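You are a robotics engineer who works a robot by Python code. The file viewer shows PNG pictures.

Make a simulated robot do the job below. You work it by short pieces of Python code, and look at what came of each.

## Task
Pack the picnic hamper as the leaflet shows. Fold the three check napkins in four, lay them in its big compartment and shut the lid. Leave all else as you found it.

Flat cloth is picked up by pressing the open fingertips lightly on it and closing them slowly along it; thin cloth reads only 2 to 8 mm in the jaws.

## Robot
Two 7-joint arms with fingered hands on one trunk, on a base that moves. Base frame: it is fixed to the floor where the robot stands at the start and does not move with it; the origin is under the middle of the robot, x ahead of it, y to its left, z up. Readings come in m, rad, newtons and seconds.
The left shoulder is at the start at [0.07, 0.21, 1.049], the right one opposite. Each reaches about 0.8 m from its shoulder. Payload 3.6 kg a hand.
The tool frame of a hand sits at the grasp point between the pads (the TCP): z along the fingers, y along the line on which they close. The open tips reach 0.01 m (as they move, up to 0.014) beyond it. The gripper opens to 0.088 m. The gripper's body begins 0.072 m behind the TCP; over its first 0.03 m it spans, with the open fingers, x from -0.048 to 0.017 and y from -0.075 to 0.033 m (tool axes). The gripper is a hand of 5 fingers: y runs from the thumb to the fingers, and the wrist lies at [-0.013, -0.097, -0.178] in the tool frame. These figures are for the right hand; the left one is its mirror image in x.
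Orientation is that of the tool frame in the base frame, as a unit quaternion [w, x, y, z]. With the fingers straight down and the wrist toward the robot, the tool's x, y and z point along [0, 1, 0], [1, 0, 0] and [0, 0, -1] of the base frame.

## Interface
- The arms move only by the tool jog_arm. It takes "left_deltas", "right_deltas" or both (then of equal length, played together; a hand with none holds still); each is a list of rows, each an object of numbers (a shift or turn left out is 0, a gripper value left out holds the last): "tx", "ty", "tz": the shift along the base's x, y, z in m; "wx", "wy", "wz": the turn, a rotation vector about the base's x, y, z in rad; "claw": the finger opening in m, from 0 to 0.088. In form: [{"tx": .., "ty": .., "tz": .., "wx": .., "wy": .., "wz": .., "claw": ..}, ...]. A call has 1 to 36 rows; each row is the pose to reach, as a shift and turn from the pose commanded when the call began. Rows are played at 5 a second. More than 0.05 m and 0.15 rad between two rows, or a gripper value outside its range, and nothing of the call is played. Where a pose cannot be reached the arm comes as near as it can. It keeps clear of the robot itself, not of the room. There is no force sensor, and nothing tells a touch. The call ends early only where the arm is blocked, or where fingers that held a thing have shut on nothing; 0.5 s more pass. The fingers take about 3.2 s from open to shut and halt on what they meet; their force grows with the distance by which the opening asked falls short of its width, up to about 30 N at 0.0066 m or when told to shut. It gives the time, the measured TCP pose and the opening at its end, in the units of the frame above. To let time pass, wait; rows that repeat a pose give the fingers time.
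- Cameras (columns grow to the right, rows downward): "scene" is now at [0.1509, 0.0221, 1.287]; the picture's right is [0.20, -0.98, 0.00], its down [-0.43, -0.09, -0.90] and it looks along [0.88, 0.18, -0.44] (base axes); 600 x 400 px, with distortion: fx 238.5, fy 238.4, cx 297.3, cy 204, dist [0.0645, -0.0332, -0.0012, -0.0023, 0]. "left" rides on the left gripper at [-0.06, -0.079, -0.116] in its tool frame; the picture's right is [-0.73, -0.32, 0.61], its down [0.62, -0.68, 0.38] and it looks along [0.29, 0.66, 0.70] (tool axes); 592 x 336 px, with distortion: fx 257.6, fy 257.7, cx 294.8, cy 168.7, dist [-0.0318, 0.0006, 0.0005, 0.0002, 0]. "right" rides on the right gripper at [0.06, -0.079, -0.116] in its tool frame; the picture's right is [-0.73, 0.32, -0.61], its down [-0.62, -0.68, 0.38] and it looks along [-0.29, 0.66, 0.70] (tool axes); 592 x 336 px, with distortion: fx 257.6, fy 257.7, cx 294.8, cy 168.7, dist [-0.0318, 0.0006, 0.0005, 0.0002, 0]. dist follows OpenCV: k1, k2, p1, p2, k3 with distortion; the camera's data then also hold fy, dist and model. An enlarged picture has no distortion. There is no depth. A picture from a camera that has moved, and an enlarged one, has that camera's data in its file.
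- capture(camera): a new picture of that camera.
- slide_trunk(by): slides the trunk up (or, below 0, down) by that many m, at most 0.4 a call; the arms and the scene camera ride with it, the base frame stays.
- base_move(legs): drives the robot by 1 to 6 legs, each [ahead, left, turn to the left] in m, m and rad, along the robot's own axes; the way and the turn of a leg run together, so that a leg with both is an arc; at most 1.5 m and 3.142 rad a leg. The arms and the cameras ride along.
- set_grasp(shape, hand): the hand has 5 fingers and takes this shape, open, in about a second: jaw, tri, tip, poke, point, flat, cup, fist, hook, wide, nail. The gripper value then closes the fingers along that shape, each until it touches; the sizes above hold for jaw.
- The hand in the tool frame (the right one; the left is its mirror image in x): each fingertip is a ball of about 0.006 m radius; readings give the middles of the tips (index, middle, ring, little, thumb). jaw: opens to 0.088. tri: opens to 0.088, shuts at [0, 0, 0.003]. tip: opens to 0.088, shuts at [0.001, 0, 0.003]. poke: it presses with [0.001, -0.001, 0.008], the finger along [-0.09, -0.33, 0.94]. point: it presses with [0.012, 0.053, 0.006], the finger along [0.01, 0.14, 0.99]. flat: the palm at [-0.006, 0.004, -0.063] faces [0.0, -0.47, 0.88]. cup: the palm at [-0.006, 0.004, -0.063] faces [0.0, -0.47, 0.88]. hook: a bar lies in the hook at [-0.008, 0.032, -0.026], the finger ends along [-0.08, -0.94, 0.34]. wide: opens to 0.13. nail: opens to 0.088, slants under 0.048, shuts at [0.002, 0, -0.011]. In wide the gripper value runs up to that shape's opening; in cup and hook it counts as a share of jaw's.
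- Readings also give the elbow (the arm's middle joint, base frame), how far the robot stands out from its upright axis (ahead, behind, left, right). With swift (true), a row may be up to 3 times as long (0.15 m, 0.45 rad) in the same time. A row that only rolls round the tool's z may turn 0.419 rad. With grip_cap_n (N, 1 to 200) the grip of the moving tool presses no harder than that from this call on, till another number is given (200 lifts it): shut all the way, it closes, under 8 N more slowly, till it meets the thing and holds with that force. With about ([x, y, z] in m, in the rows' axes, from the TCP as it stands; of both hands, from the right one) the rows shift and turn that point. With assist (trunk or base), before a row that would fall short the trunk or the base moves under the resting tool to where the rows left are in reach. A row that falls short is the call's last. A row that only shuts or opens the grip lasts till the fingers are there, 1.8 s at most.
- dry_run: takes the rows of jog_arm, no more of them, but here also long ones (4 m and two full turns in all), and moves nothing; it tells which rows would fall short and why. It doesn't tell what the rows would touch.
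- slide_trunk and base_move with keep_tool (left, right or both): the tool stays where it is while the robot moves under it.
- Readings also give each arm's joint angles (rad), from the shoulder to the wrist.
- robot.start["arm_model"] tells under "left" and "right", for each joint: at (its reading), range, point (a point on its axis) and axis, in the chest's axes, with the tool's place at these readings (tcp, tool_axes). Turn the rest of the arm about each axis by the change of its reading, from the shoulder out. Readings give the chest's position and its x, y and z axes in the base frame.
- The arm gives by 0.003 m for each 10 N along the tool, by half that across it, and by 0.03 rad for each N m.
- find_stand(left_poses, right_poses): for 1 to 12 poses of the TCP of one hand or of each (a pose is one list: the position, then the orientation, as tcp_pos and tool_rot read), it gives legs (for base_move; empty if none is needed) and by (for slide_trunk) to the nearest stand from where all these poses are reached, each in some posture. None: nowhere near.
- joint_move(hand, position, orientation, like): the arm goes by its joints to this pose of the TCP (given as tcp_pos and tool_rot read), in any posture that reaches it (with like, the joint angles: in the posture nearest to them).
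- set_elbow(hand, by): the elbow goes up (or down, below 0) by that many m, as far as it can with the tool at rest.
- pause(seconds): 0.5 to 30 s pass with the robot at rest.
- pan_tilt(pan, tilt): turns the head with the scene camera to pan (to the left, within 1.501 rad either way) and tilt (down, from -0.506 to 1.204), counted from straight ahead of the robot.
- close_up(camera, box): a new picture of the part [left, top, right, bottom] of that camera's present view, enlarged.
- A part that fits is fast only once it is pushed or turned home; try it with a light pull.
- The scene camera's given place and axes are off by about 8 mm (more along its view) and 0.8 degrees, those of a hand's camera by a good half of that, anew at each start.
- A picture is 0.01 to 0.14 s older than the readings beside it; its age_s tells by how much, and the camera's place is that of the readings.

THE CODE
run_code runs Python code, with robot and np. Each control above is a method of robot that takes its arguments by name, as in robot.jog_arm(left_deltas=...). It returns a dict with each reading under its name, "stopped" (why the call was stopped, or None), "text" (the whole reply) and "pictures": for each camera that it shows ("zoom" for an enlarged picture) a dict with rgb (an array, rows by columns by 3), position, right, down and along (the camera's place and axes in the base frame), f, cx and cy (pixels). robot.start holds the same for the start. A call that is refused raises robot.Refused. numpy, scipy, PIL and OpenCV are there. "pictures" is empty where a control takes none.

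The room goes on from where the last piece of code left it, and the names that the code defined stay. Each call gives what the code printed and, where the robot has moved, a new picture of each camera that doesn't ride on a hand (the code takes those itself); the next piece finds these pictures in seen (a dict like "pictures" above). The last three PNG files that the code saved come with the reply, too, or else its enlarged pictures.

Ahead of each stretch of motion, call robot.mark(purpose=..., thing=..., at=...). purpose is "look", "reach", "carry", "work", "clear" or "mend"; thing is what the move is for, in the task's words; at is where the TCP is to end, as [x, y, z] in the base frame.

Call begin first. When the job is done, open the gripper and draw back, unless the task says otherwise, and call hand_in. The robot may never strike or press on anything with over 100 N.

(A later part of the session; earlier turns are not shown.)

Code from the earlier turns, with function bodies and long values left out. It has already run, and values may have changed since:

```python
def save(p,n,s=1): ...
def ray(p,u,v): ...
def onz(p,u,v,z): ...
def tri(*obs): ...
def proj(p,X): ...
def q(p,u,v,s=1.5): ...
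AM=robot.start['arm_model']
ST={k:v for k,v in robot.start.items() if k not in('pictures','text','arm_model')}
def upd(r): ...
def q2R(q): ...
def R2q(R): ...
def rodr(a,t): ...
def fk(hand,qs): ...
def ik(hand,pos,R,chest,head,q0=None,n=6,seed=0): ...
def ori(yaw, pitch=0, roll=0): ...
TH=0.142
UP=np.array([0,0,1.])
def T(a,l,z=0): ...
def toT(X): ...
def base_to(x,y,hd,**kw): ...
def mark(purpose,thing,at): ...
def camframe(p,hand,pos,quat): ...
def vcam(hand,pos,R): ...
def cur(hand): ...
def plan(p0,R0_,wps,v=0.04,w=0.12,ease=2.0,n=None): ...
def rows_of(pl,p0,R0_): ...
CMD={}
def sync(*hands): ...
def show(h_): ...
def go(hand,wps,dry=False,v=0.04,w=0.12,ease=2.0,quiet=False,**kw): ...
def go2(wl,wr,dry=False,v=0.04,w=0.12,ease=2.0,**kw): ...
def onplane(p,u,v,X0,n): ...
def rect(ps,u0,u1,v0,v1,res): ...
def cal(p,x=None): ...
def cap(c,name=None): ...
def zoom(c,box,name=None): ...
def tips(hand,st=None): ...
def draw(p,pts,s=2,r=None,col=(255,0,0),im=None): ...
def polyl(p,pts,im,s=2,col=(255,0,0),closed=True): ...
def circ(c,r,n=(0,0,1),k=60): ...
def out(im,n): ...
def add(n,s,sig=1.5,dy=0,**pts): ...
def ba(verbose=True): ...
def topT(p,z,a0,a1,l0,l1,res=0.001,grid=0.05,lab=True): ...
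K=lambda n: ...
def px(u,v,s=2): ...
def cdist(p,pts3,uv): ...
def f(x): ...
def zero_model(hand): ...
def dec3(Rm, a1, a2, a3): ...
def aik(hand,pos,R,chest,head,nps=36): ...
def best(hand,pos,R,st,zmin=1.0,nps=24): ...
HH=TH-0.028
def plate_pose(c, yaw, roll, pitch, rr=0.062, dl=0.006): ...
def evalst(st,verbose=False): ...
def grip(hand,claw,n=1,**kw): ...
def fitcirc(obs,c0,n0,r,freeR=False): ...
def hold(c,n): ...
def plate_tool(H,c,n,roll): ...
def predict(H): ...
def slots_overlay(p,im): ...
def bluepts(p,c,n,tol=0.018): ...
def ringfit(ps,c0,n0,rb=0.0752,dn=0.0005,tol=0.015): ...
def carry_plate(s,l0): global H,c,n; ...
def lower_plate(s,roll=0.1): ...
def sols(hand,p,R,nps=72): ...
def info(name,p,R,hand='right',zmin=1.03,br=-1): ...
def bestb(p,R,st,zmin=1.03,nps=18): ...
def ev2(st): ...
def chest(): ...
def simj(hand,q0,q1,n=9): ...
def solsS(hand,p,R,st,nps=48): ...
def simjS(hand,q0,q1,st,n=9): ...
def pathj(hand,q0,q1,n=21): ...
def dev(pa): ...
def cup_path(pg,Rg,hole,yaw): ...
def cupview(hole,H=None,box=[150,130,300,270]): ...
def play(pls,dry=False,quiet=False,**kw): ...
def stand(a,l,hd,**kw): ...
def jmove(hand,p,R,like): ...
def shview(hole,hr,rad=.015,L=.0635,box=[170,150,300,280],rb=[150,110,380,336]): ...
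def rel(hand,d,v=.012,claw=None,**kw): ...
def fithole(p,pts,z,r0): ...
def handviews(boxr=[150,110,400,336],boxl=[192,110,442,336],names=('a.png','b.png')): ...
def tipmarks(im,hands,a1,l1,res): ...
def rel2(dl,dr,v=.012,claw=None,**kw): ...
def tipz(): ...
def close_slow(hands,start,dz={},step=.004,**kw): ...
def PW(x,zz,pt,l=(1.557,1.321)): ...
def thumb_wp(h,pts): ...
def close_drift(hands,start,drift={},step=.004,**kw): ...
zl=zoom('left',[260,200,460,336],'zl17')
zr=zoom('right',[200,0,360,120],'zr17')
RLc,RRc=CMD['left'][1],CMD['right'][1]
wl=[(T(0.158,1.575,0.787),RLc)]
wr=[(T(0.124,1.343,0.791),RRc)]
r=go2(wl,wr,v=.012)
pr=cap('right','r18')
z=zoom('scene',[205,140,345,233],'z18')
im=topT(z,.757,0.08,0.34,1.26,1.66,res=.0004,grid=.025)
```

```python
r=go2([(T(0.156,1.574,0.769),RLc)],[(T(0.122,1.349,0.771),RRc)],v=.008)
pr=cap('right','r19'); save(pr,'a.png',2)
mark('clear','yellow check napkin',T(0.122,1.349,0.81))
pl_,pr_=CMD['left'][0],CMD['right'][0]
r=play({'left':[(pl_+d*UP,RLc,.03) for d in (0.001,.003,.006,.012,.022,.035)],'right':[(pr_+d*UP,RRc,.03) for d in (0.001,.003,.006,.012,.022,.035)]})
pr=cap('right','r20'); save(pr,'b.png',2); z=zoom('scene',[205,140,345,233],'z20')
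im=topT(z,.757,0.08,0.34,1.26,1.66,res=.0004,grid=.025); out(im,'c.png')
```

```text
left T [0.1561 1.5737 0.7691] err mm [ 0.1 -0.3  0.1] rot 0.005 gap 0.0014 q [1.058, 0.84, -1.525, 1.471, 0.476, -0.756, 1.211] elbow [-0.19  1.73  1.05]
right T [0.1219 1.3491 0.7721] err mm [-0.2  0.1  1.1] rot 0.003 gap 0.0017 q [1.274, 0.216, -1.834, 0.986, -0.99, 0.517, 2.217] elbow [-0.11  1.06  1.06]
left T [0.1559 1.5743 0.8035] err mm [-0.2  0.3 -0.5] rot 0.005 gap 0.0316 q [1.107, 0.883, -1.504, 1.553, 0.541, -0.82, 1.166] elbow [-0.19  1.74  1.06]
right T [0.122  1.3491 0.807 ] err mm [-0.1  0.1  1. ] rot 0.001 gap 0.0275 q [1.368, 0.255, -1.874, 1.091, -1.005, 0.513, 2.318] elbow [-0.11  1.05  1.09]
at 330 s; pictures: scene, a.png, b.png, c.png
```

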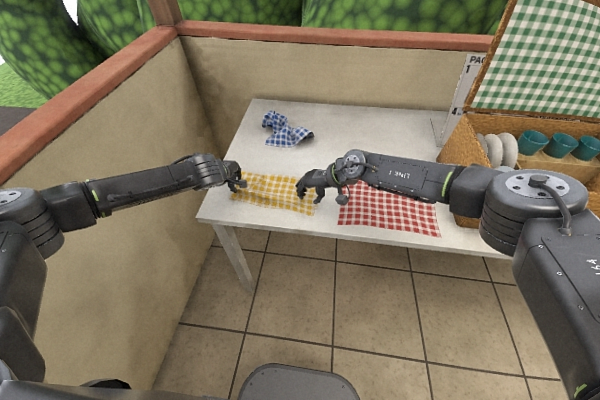

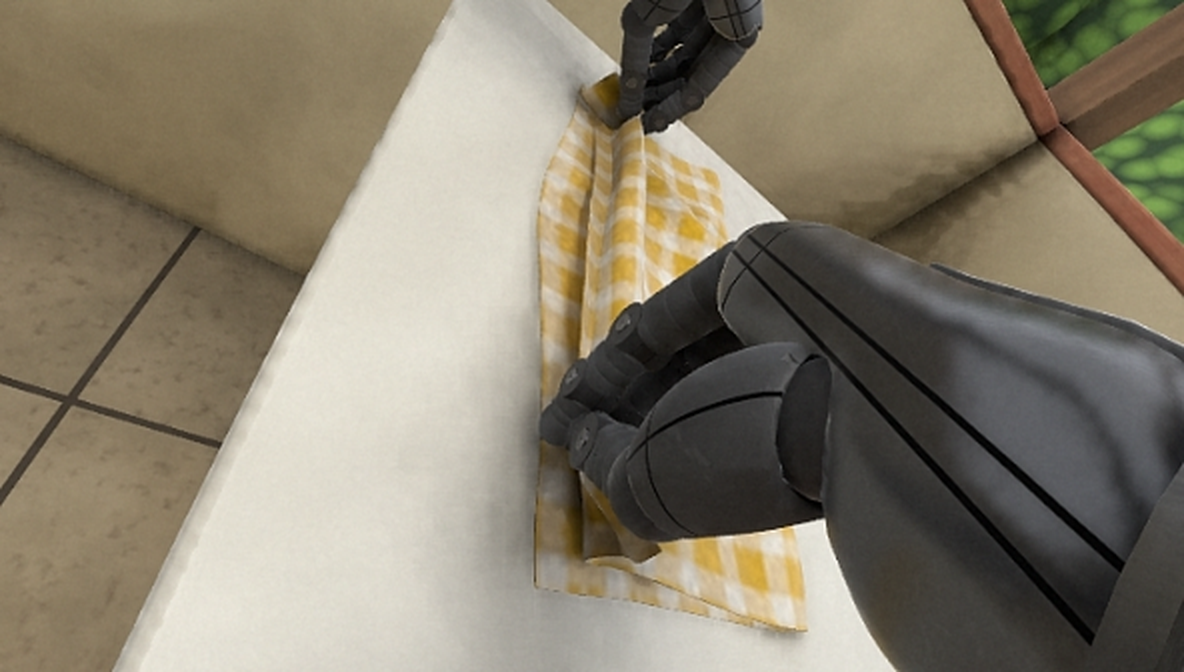

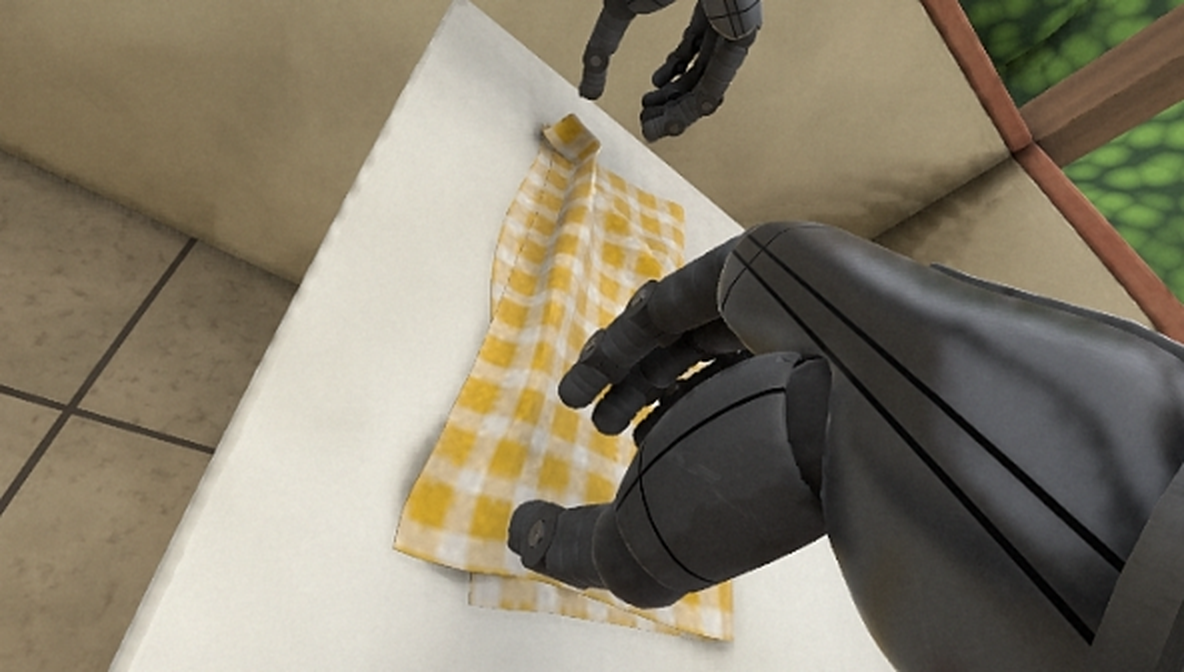

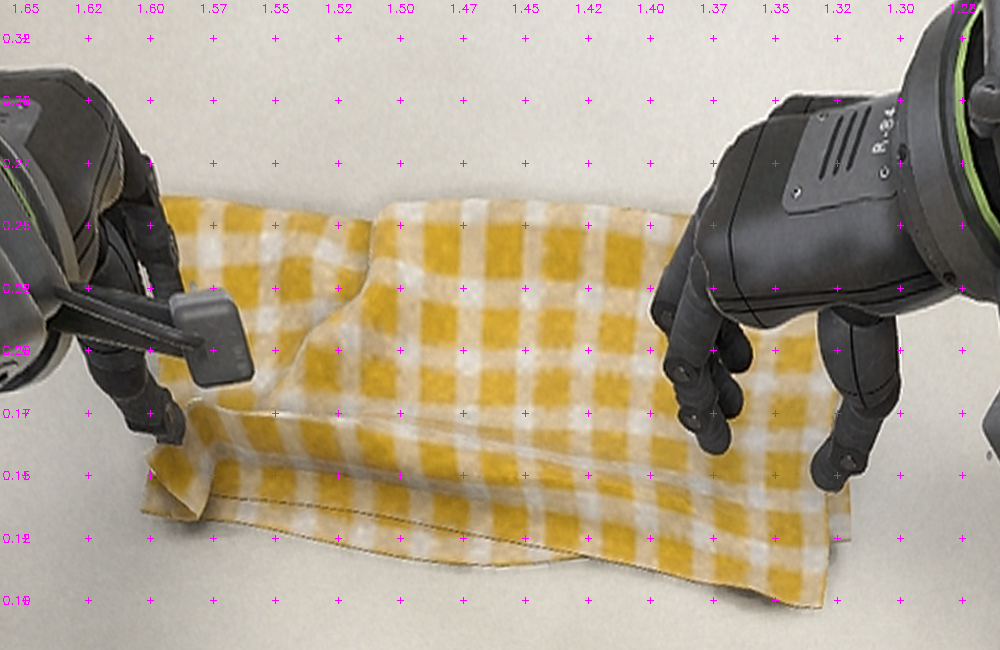

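```python
print(np.round(AM['right']['range'],2).tolist())
RH=ori(HH+np.pi/2,0.0,.12)
Ps=[T(.2,.53,1.11),T(.2,.53,.915),T(.2,.61,.85),T(.2,.685,.785)]
for st in [(-.26,.55,0,1.27),(-.26,.65,0,1.27),(-.26,.75,0,1.27),(-.24,.62,0,1.22),(-.22,.6,0.0,1.3),(-.3,.7,0,1.25),(-.24,.8,0,1.27)]:
    print(st)
    for p_ in Ps:
        o=[x for x in solsS('right',p_,RH,st,72) if x[1][5]>0 and x[2][2]>1.05 and x[1][0]>0]
        print('   ',toT(p_).round(2),*( (round(o[0][0],2),o[0][1].round(2),toT(o[0][2]).round(2)) if o else ('none',)))
```

```text
[[-1.15, 2.97], [-0.4, 2.57], [-2.57, 2.57], [0.03, 2.51], [-2.86, 2.86], [-1.41, 1.41], [-3.0, 3.0]]
(-0.26, 0.55, 0, 1.27)
    [0.2  0.53 1.11] 0.54 [ 1.91  0.56 -1.97  1.73 -0.81  0.83  2.46] [0.07 0.2  1.35]
    [0.2  0.53 0.92] 0.65 [ 1.4   0.51 -1.92  1.55 -1.13  0.67  2.35] [0.08 0.21 1.21]
    [0.2  0.61 0.85] 0.64 [ 1.2   0.25 -1.84  1.25 -1.24  0.66  2.37] [0.09 0.29 1.15]
    [0.2  0.68 0.78] 0.31 [ 0.95 -0.09 -1.61  0.72 -1.36  0.76  2.16] [0.05 0.4  1.09]
(-0.26, 0.65, 0, 1.27)
    [0.2  0.53 1.11] 0.47 [ 1.99  0.8  -2.09  1.78 -0.72  0.93  2.23] [0.03 0.23 1.35]
    [0.2  0.53 0.92] 0.63 [ 1.42  0.75 -1.94  1.6  -1.01  0.75  2.1 ] [0.05 0.25 1.22]
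    [0.2  0.61 0.85] 0.73 [ 1.21  0.51 -1.84  1.41 -1.16  0.68  2.2 ] [0.07 0.31 1.16]
    [0.2  0.68 0.78] 0.64 [ 0.95  0.24 -1.6   1.06 -1.38  0.75  2.17] [0.06 0.39 1.09]
(-0.26, 0.75, 0, 1.27)
    [0.2  0.53 1.11] 0.32 [ 2.1   0.98 -2.24  1.71 -0.66  1.09  2.  ] [-0.02  0.29  1.35]
    [0.2  0.53 0.92] 0.53 [ 1.43  0.94 -1.95  1.53 -0.89  0.89  1.83] [0.01 0.31 1.23]
    [0.2  0.61 0.85] 0.65 [ 1.2   0.73 -1.82  1.43 -1.05  0.77  1.95] [0.04 0.35 1.17]
    [0.2  0.68 0.78] 0.72 [ 1.09  0.47 -1.85  1.2  -1.04  0.66  1.94] [0.06 0.42 1.13]
(-0.24, 0.62, 0, 1.22)
    [0.2  0.53 1.11] 0.46 [ 2.08  0.77 -2.03  1.84 -0.72  0.96  2.39] [0.04 0.21 1.32]
    [0.2  0.53 0.92] 0.64 [ 1.52  0.77 -1.92  1.77 -1.1   0.75  2.33] [0.07 0.21 1.2 ]
    [0.2  0.61 0.85] 0.57 [ 1.36  0.51 -1.92  1.6  -1.23  0.63  2.44] [0.1  0.28 1.15]
    [0.2  0.68 0.78] 0.6 [ 1.22  0.23 -1.93  1.3  -1.23  0.56  2.41] [0.11 0.36 1.1 ]
(-0.22, 0.6, 0.0, 1.3)
    [0.2  0.53 1.11] 0.52 [ 1.88  0.77 -2.01  1.94 -0.94  0.79  2.48] [0.08 0.19 1.36]
    [0.2  0.53 0.92] 0.66 [ 1.31  0.69 -1.9   1.7  -1.26  0.64  2.35] [0.09 0.21 1.22]
    [0.2  0.61 0.85] 0.61 [ 1.17  0.41 -1.91  1.45 -1.32  0.55  2.39] [0.11 0.29 1.18]
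    [0.2  0.68 0.78] 0.53 [ 0.85  0.13 -1.59  1.03 -1.54  0.69  2.28] [0.08 0.38 1.1 ]
(-0.3, 0.7, 0, 1.25)
    [0.2  0.53 1.11] 0.32 [ 2.04  0.79 -2.16  1.55 -0.59  1.09  2.03] [-0.02  0.29  1.34]
    [0.2  0.53 0.92] 0.52 [ 1.49  0.76 -1.98  1.41 -0.81  0.89  1.88] [0.01 0.3  1.22]
    [0.2  0.61 0.85] 0.62 [ 1.29  0.55 -1.87  1.28 -0.95  0.79  1.97] [0.03 0.35 1.16]
    [0.2  0.68 0.78] 0.68 [ 1.15  0.28 -1.88  0.98 -0.91  0.73  1.91] [0.04 0.43 1.12]
(-0.24, 0.8, 0, 1.27)
    [0.2  0.53 1.11] 0.24 [ 2.18  1.12 -2.32  1.73 -0.68  1.18  1.93] [-0.03  0.32  1.34]
    [0.2  0.53 0.92] 0.5 [ 1.49  1.05 -2.05  1.55 -0.82  0.91  1.69] [0.   0.33 1.24]
    [0.2  0.61 0.85] 0.65 [ 1.23  0.87 -1.88  1.5  -0.98  0.77  1.84] [0.03 0.37 1.19]
    [0.2  0.68 0.78] 0.73 [ 1.04  0.63 -1.79  1.32 -1.09  0.68  1.91] [0.05 0.43 1.13]
at 330 s; pictures: none, as the robot has not moved
```

```python
RC=ori(TH+np.pi/2-.02,.02)
wl=[(T(0.13,1.58,0.84),CMD['left'][1]),(T(-0.04,1.61,0.90),ori(TH,.8),.045)]
wr=[(T(0.0,1.462,0.81),RC,.055)]
r=go2(wl,wr,dry=True,v=.03)
if 'every row is in reach' in r['text']:
    mark('reach','yellow check napkin (its middle, for the second fold)',T(0.186,1.462,0.76))
    r=go2(wl,wr,v=.03)
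    if r['ok']:
        r=stand(-0.28,1.323,-0.024)
        show('right')
        pr=cap('right','r21'); save(pr,'a.png',2); z=zoom('scene',[170,200,400,353],'z21'); save(z,'b.png',2)
        im=topT(z,.757,0.08,0.34,1.26,1.66,res=.0004,grid=.025); out(tipmarks(im,['right'],.34,1.66,.0004),'c.png')
```

```text
dry 11 rows: every row is in reach
left fingertips at the last pose, as now bent (base frame): [[0.429, 1.435, 0.912], [0.427, 1.449, 0.912], [0.423, 1.462, 0.915], [0.415, 1.474, 0.923], [0.398, 1.436, 0.882]]
right fingertips at the last pose, as now bent (base frame): [[0.465, 1.317, 0.808], [0.478, 1.319, 0.809], [0.492, 1.322, 0.812], [0.505, 1.324, 0.822], [0.475, 1.275, 0.808]]
left T [-0.0401  1.6096  0.8995] err mm [-0.1 -0.4 -0.5] rot 0.001 gap 0.0439 q [0.661, 1.506, -1.595, 2.405, -0.916, -1.15, 2.091] elbow [-0.35  1.83  1.12]
right T [-0.0001  1.4615  0.8112] err mm [ 0.  -0.5  1.2] rot 0.005 gap 0.0571 q [1.497, 0.026, -2.049, 1.325, -1.159, 0.463, 2.597] elbow [-0.09  1.12  1.12]
base None [0.2105, 1.1158, 0.122] [-0.2846  1.3194]
right T [0.1827 1.4642 0.8115] err mm [0. 0. 0.] rot 0.0 gap 0.0571 q [1.494, 0.026, -2.044, 1.318, -1.152, 0.471, 2.59] elbow [0.09 1.12 1.12]
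at 335 s; pictures: scene, a.png, b.png, c.png
```

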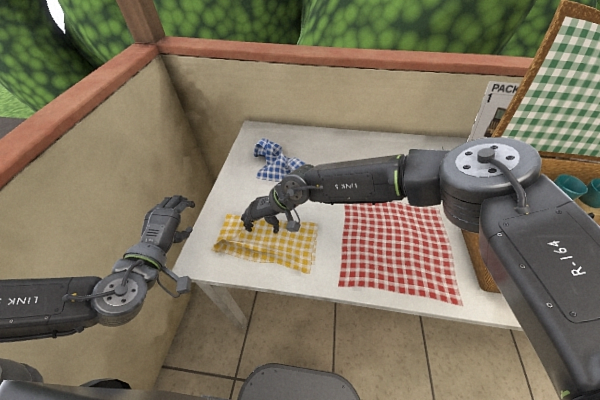

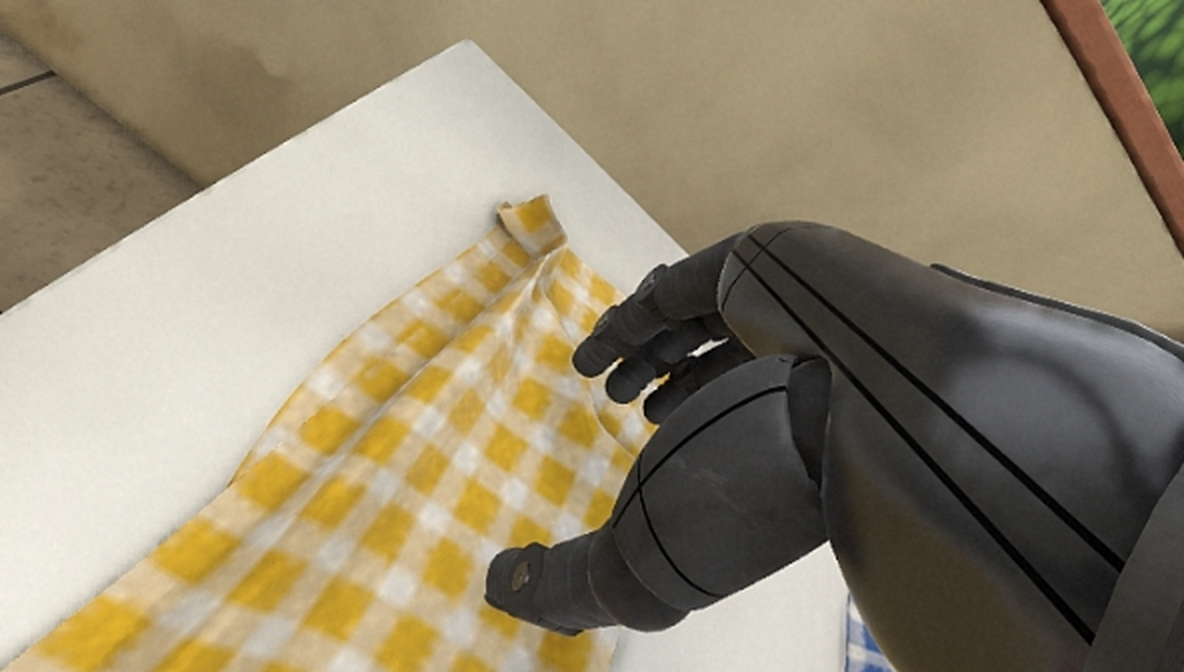

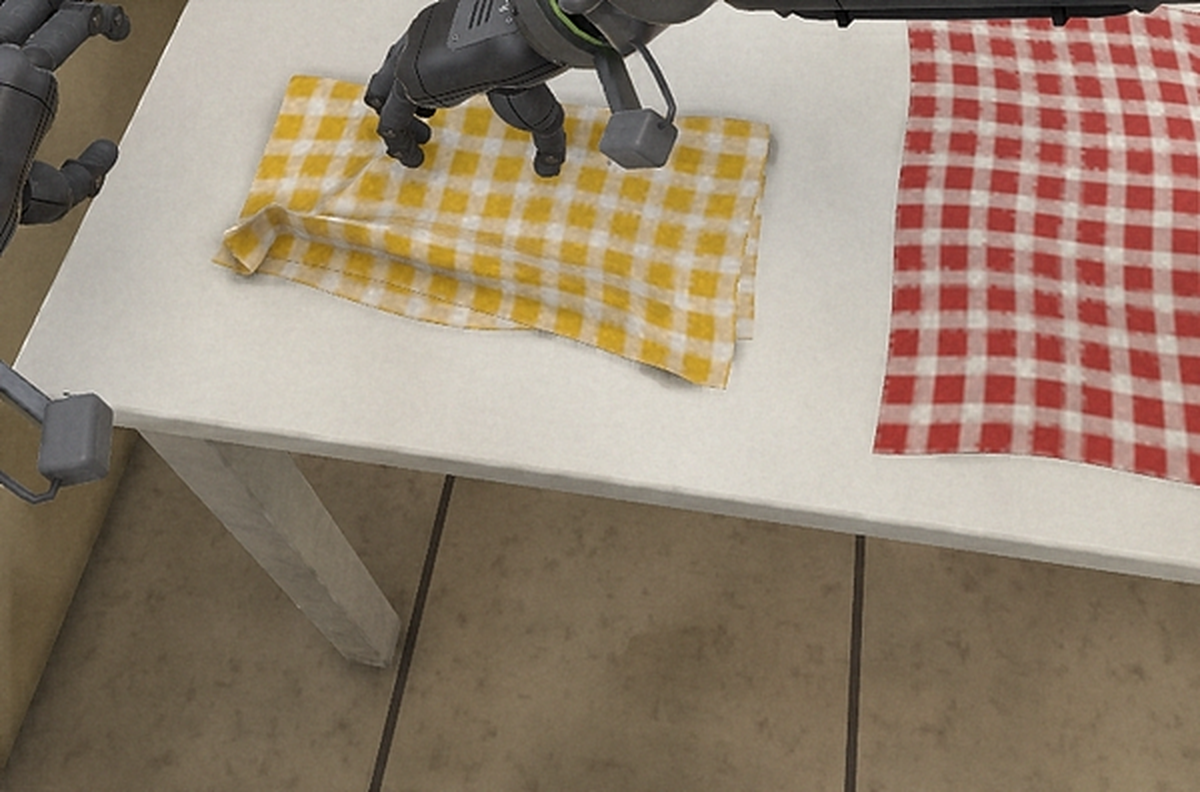

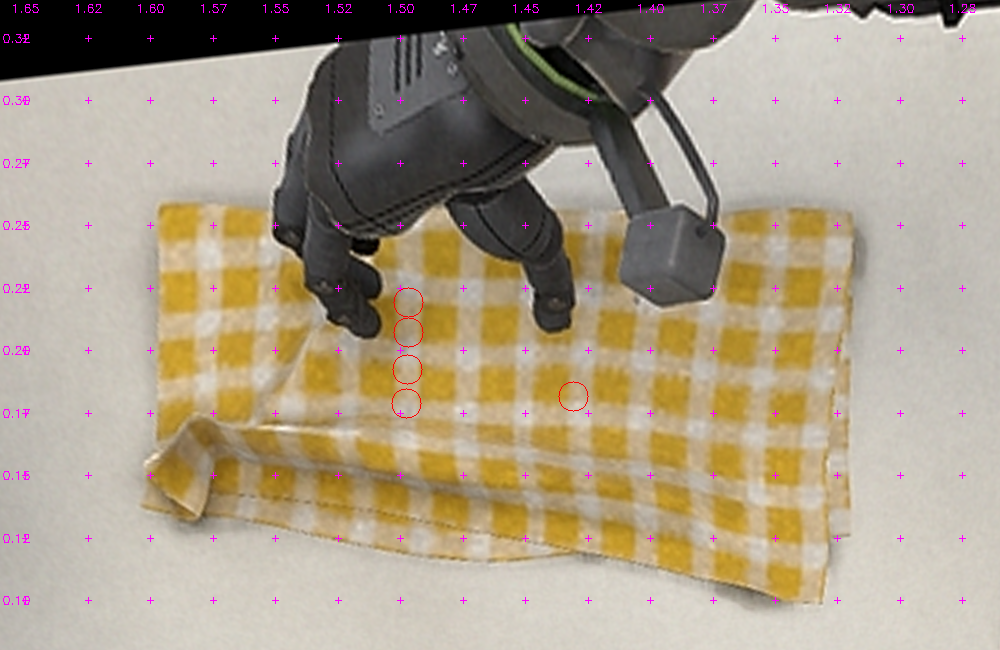

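```python
r=go('right',[(T(0.186,1.465,0.775),RC,.055),(T(0.186,1.465,0.7595),RC,.055,.008)],v=.018)
tz=[toT(t)[2] for t in tips('right')]; print(np.round(tz,4))
if r['ok'] and abs(min(tz[:2])-tz[4])<0.0015:
    mark('work','yellow check napkin (second fold)',T(0.186,1.465,0.93))
    r=close_drift(['right'],.055,{},grip_cap_n=20,step=.004)
    print([np.round(toT(t),4).tolist() for t in tips('right')])
zr=zoom('right',[170,130,420,336],'zr22'); out(draw(zr,tips('right'),r=.006),'a.png')
z=zoom('scene',[190,190,340,290],'z22'); save(z,'b.png',2)
```

```text
right T [0.1867 1.4651 0.7618] err mm [0.7 0.2 2.3] rot 0.004 gap 0.0486 q [1.356, -0.016, -2.035, 1.166, -1.145, 0.473, 2.466] elbow [0.08 1.14 1.08]
[0.7578 0.76   0.7625 0.7721 0.7585]
right T [0.1868 1.4653 0.7606] err mm [0.7 0.4 1.1] rot 0.003 gap 0.0109 q [1.349, -0.012, -2.03, 1.166, -1.143, 0.469, 2.457] elbow [0.08 1.13 1.08]
[[0.1802, 1.4778, 0.7578], [0.1968, 1.4772, 0.7577], [0.2104, 1.4735, 0.7597], [0.2225, 1.4736, 0.7701], [0.1847, 1.4648, 0.7608]]
at 342 s; pictures: scene, a.png, b.png
```

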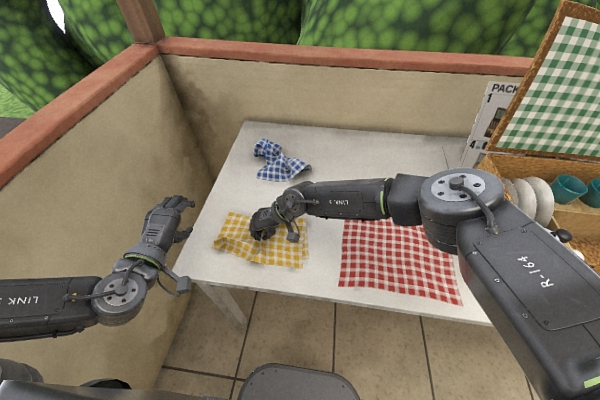

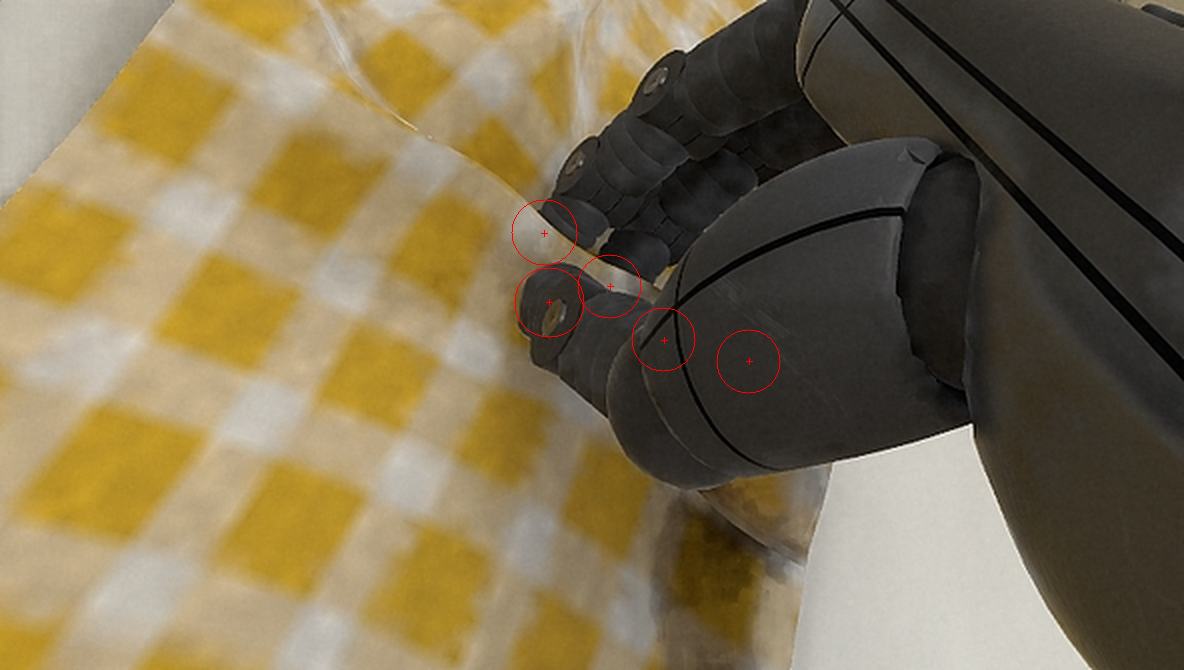

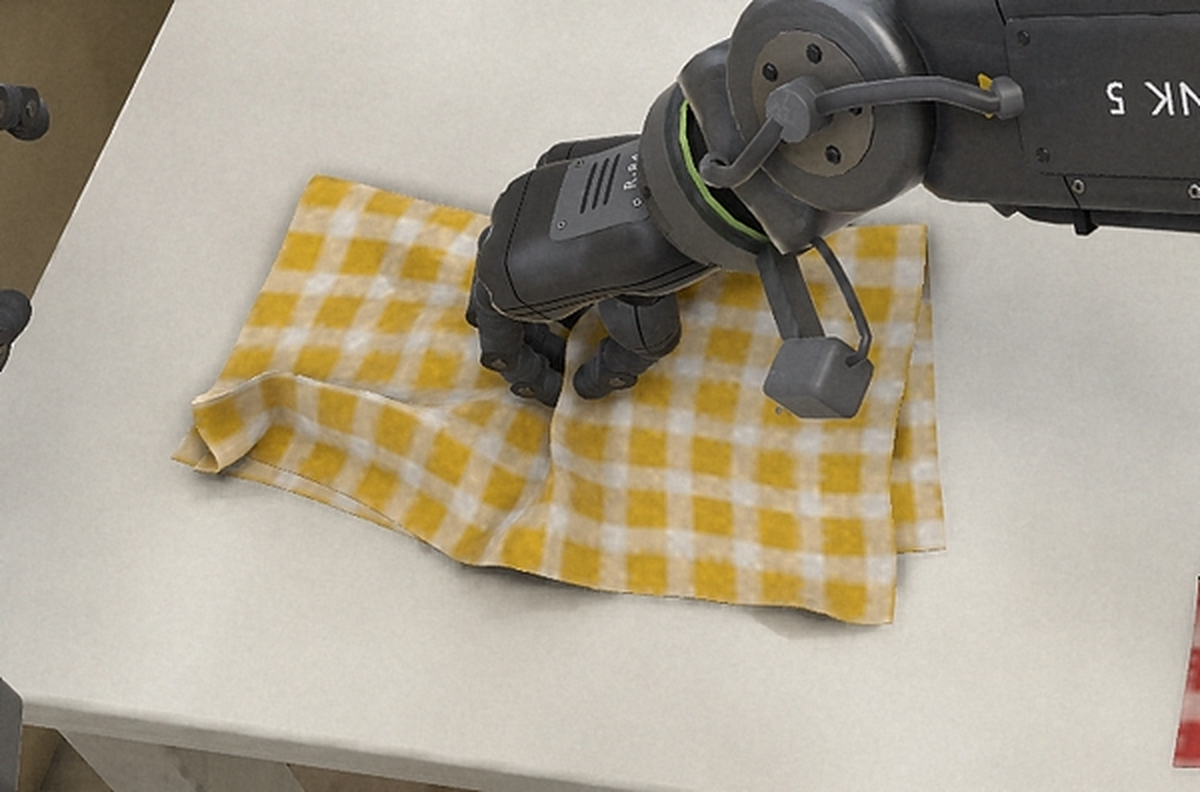

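```python
RC0=ori(TH+np.pi/2-.02,.0)
r=go('right',[(T(0.186,1.465,0.83),RC0)],v=.012)
pr=cap('right','r23'); save(pr,'a.png',2)
z=zoom('scene',[190,175,340,275],'z23'); save(z,'b.png',2)
pl=cap('left','l23'); save(pl,'c.png',2)
```

```text
right T [0.1869 1.4647 0.83  ] err mm [ 0.9 -0.2  0. ] rot 0.0 gap 0.0048 q [1.543, 0.019, -2.04, 1.328, -1.133, 0.504, 2.611] elbow [0.09 1.12 1.14]
at 344 s; pictures: scene, a.png, b.png, c.png
```

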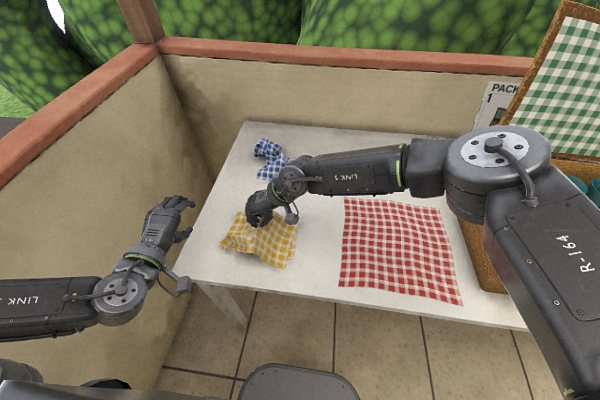

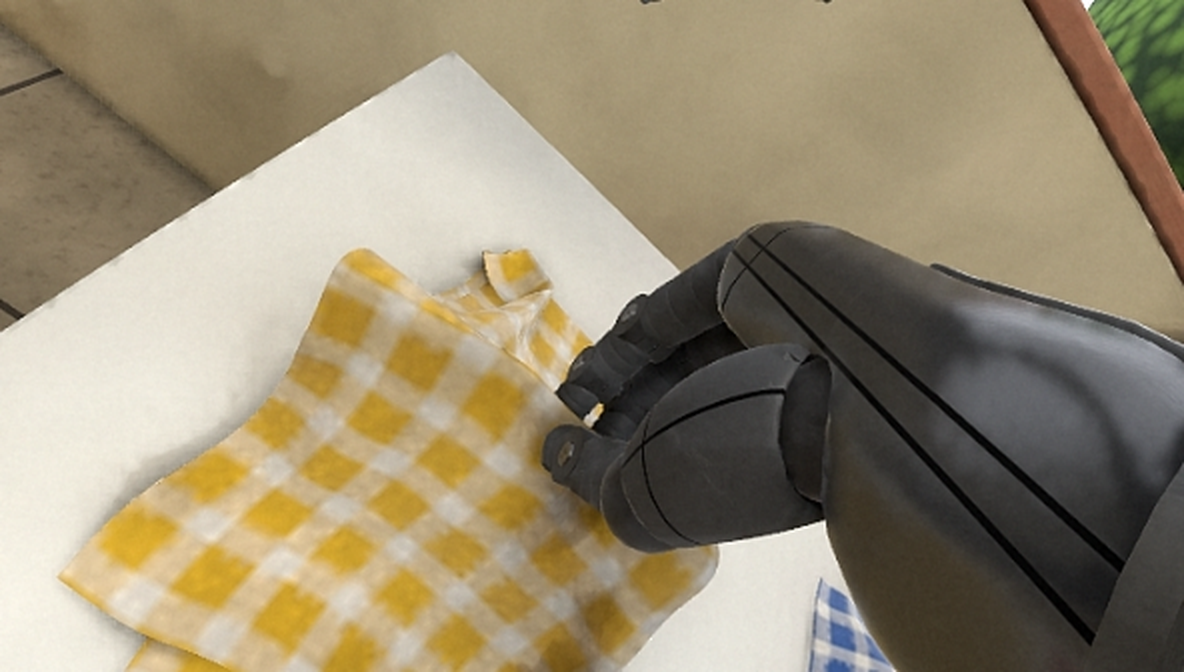

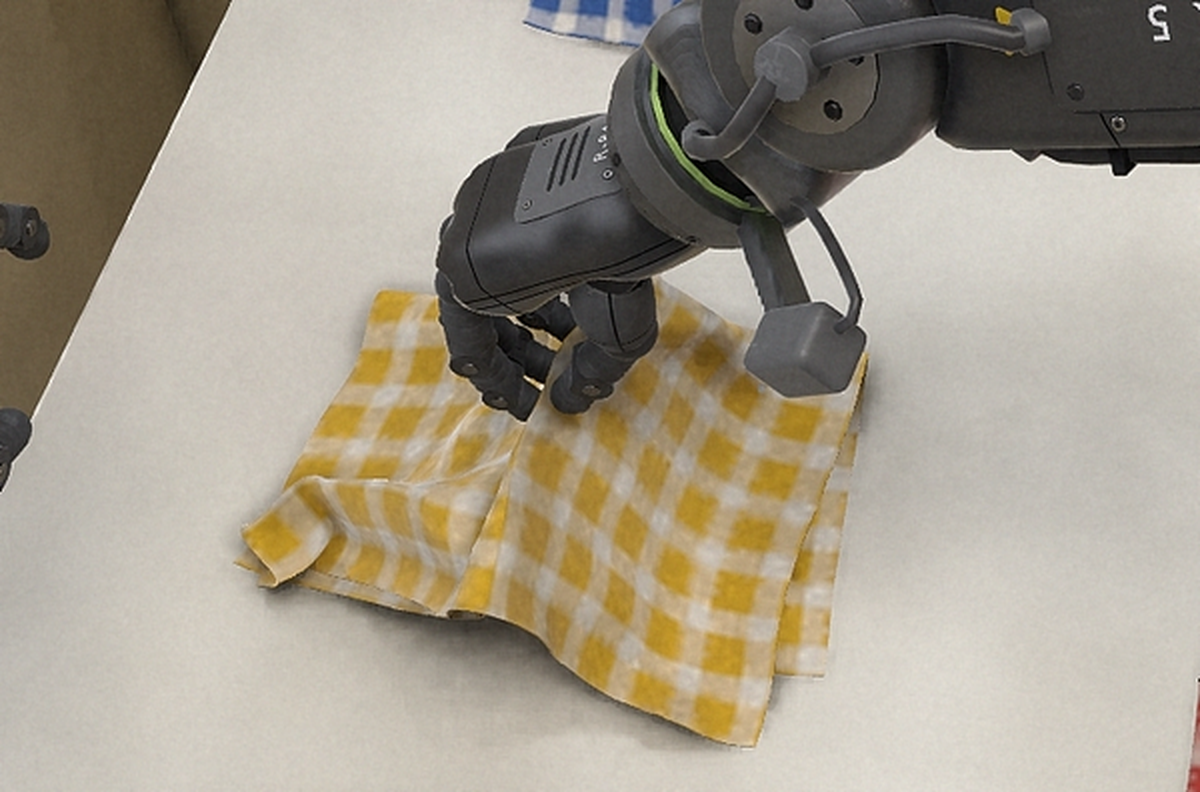

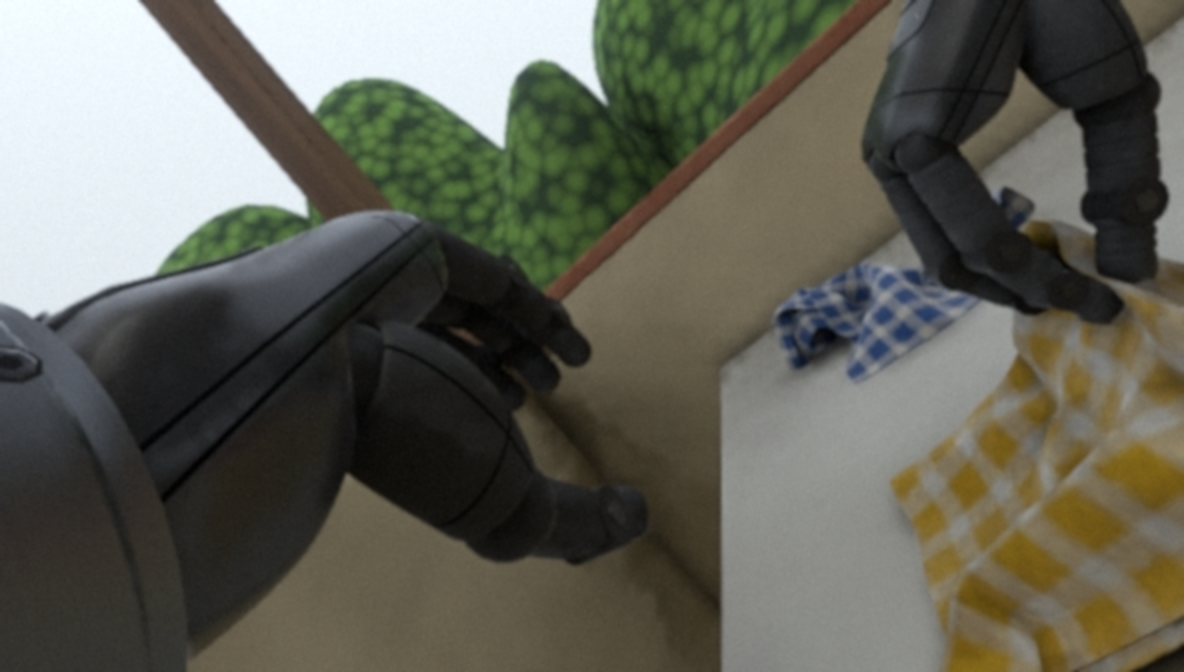

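```python
r=go('right',[(T(0.186,1.465,0.935),RC0)],v=.018)
pr=cap('right','r24'); save(pr,'a.png',2)
z=zoom('scene',[180,160,330,270],'z24'); save(z,'b.png',2)
pl=cap('left','l24'); save(pl,'c.png',2)
```

```text
right T [0.1867 1.4653 0.9352] err mm [0.6 0.4 0.2] rot 0.003 gap 0.0048 q [1.756, 0.072, -1.955, 1.45, -1.052, 0.623, 2.695] elbow [0.09 1.11 1.2 ]
at 348 s; pictures: scene, a.png, b.png, c.png
```

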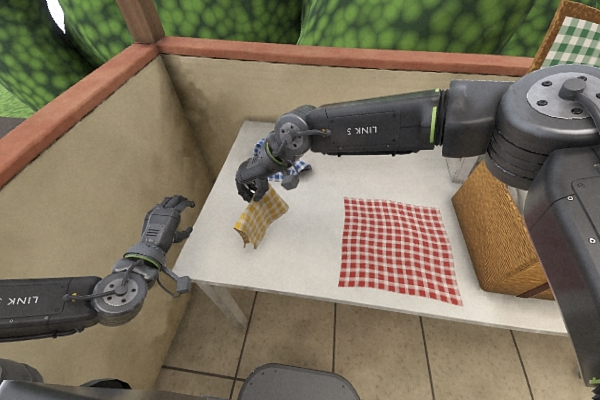

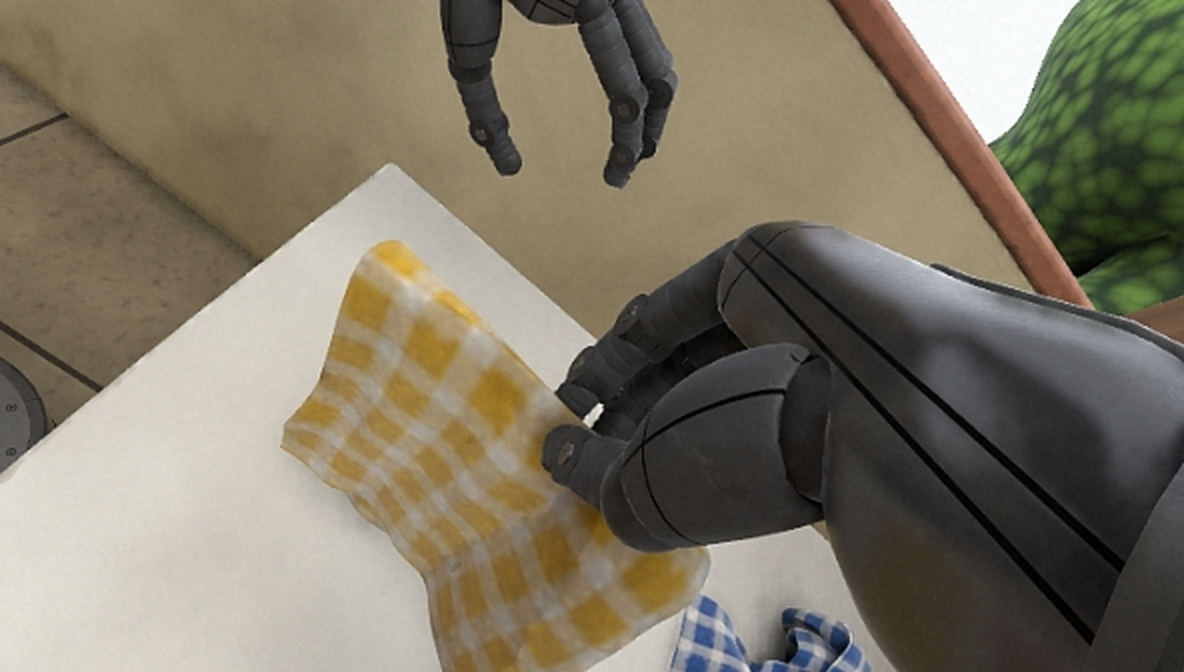

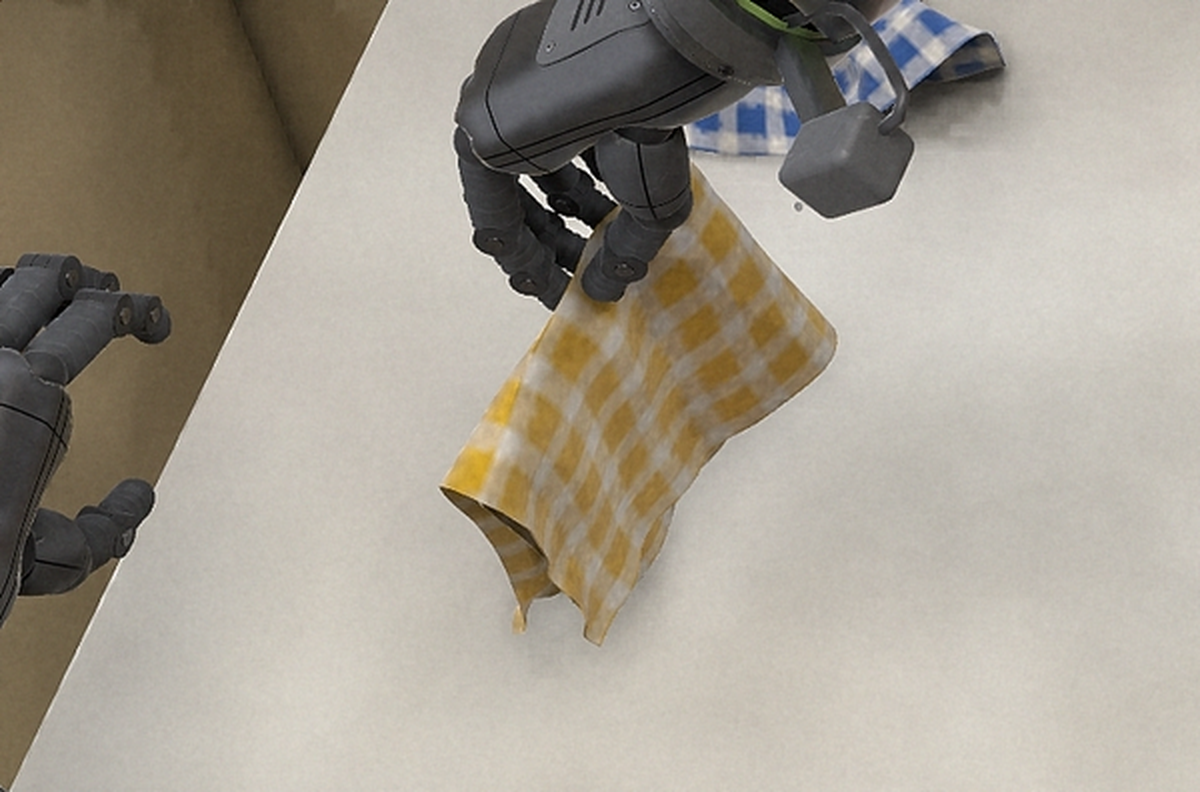

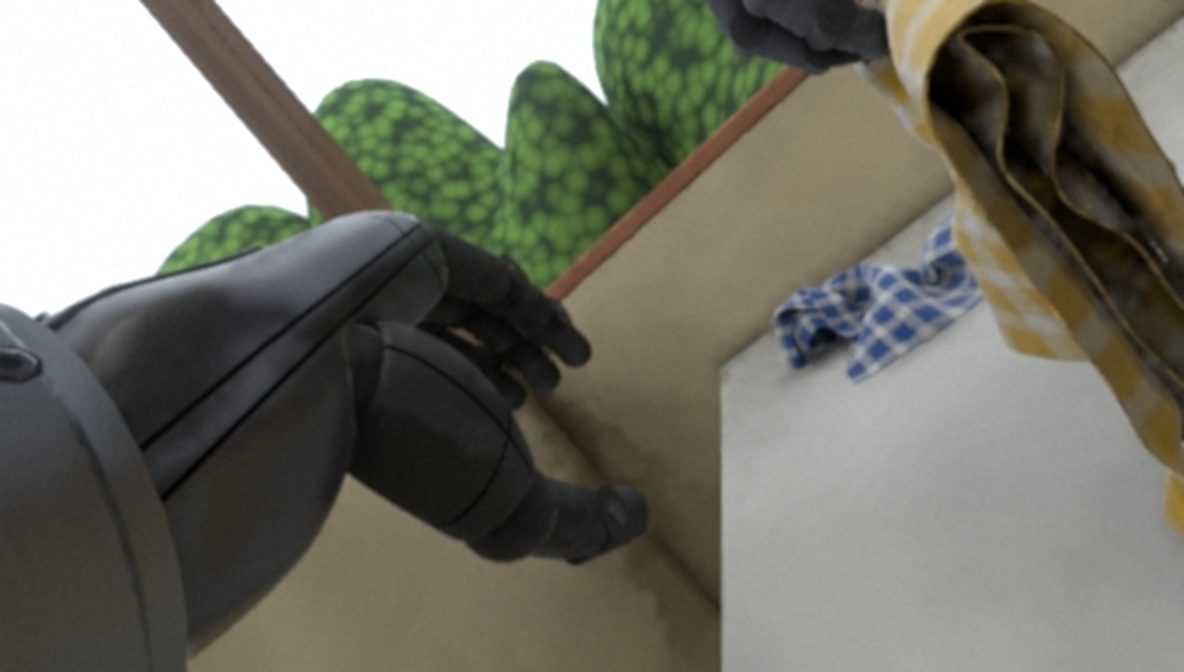

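```python
for nm,a_,b_ in [('ridge near',(372,247),(443,488)),('ridge far',(707,560),(695,165)),('bot near',(282,445),(598,645)),('bot mid',(425,572),(728,437))]:
    X,e=tri((pr,*px(*a_)),(z,*px(*b_))); print(nm,np.round(toT(X),3),e)
print('ridge near L',toT(tri((pl,*px(965,15)),(z,*px(443,488)))[0]),tri((pl,*px(965,15)),(z,*px(443,488)))[1])
print('bot far',[np.round(toT(onz(z,*px(836,340),zz)),3) for zz in(.785,.80)])
print('bot far-left (left cam)',[np.round(toT(onz(pl,*px(1010,348),zz)),3) for zz in(.785,.80)])
```

```text
ridge near [0.114 1.495 0.92 ] [0.0044, 0.0044]
ridge far [0.19  1.431 0.988] [0.0002, 0.0002]
bot near [0.128 1.469 0.805] [0.0031, 0.0031]
bot mid [0.196 1.438 0.842] [0.0039, 0.0039]
ridge near L [0.1138 1.4962 0.9216] [0.0028, 0.0028]
bot far [array([0.285, 1.41 , 0.785]), array([0.274, 1.408, 0.8  ])]
bot far-left (left cam) [array([0.273, 1.48 , 0.785]), array([0.244, 1.488, 0.8  ])]
at 348 s; pictures: none, as the robot has not moved
```

```python
RH=ori(HH+np.pi/2+.12,0.0,.10)
w=[(T(0.19,1.40,1.0),RC0),(T(0.195,1.145,1.035),RH)]
r=go('right',w,dry=True,v=.035)
if 'every row is in reach' in r['text']:
    mark('carry','yellow check napkin to the big compartment',T(0.195,0.535,1.12))
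    r=go('right',w,v=.035)
    if r['ok']:
        r=upd(robot.slide_trunk(by=0.09)); sync()
        print(toT(cur('right')[0]),ST['right_finger_gap'])
        r=stand(-0.28,0.715,-0.024); show('right'); show('left')
        pr=cap('right','r25'); save(pr,'a.png',2); ps=cap('scene','s25'); save(ps,'b.png',2)
```

```text
dry 13 rows: every row is in reach
right fingertips at the last pose, as now bent (base frame): [[0.702, 1.022, 1.031], [0.718, 1.023, 1.031], [0.732, 1.02, 1.033], [0.745, 1.025, 1.041], [0.709, 1.01, 1.035]]
right T [0.1959 1.1446 1.0348] err mm [ 0.9 -0.3 -0.2] rot 0.004 gap 0.0048 q [1.854, 0.885, -1.803, 1.62, -0.794, 1.272, 2.107] elbow [-0.01  0.89  1.21]
[0.1953 1.1444 1.1241] 0.0048
base None [0.3056, 0.5332, 0.129] [-0.273   0.7292]
right T [0.2058 0.5544 1.1248] err mm [0. 0. 0.] rot 0.0 gap 0.0048 q [1.864, 0.885, -1.81, 1.62, -0.789, 1.272, 2.108] elbow [0.  0.3 1.3]
left T [0.149  1.0209 0.9901] err mm [0. 0. 0.] rot 0.0 gap 0.0439 q [0.742, 1.511, -1.672, 2.41, -0.913, -1.15, 2.094] elbow [-0.17  1.24  1.21]
at 358 s; pictures: scene, a.png, b.png
```

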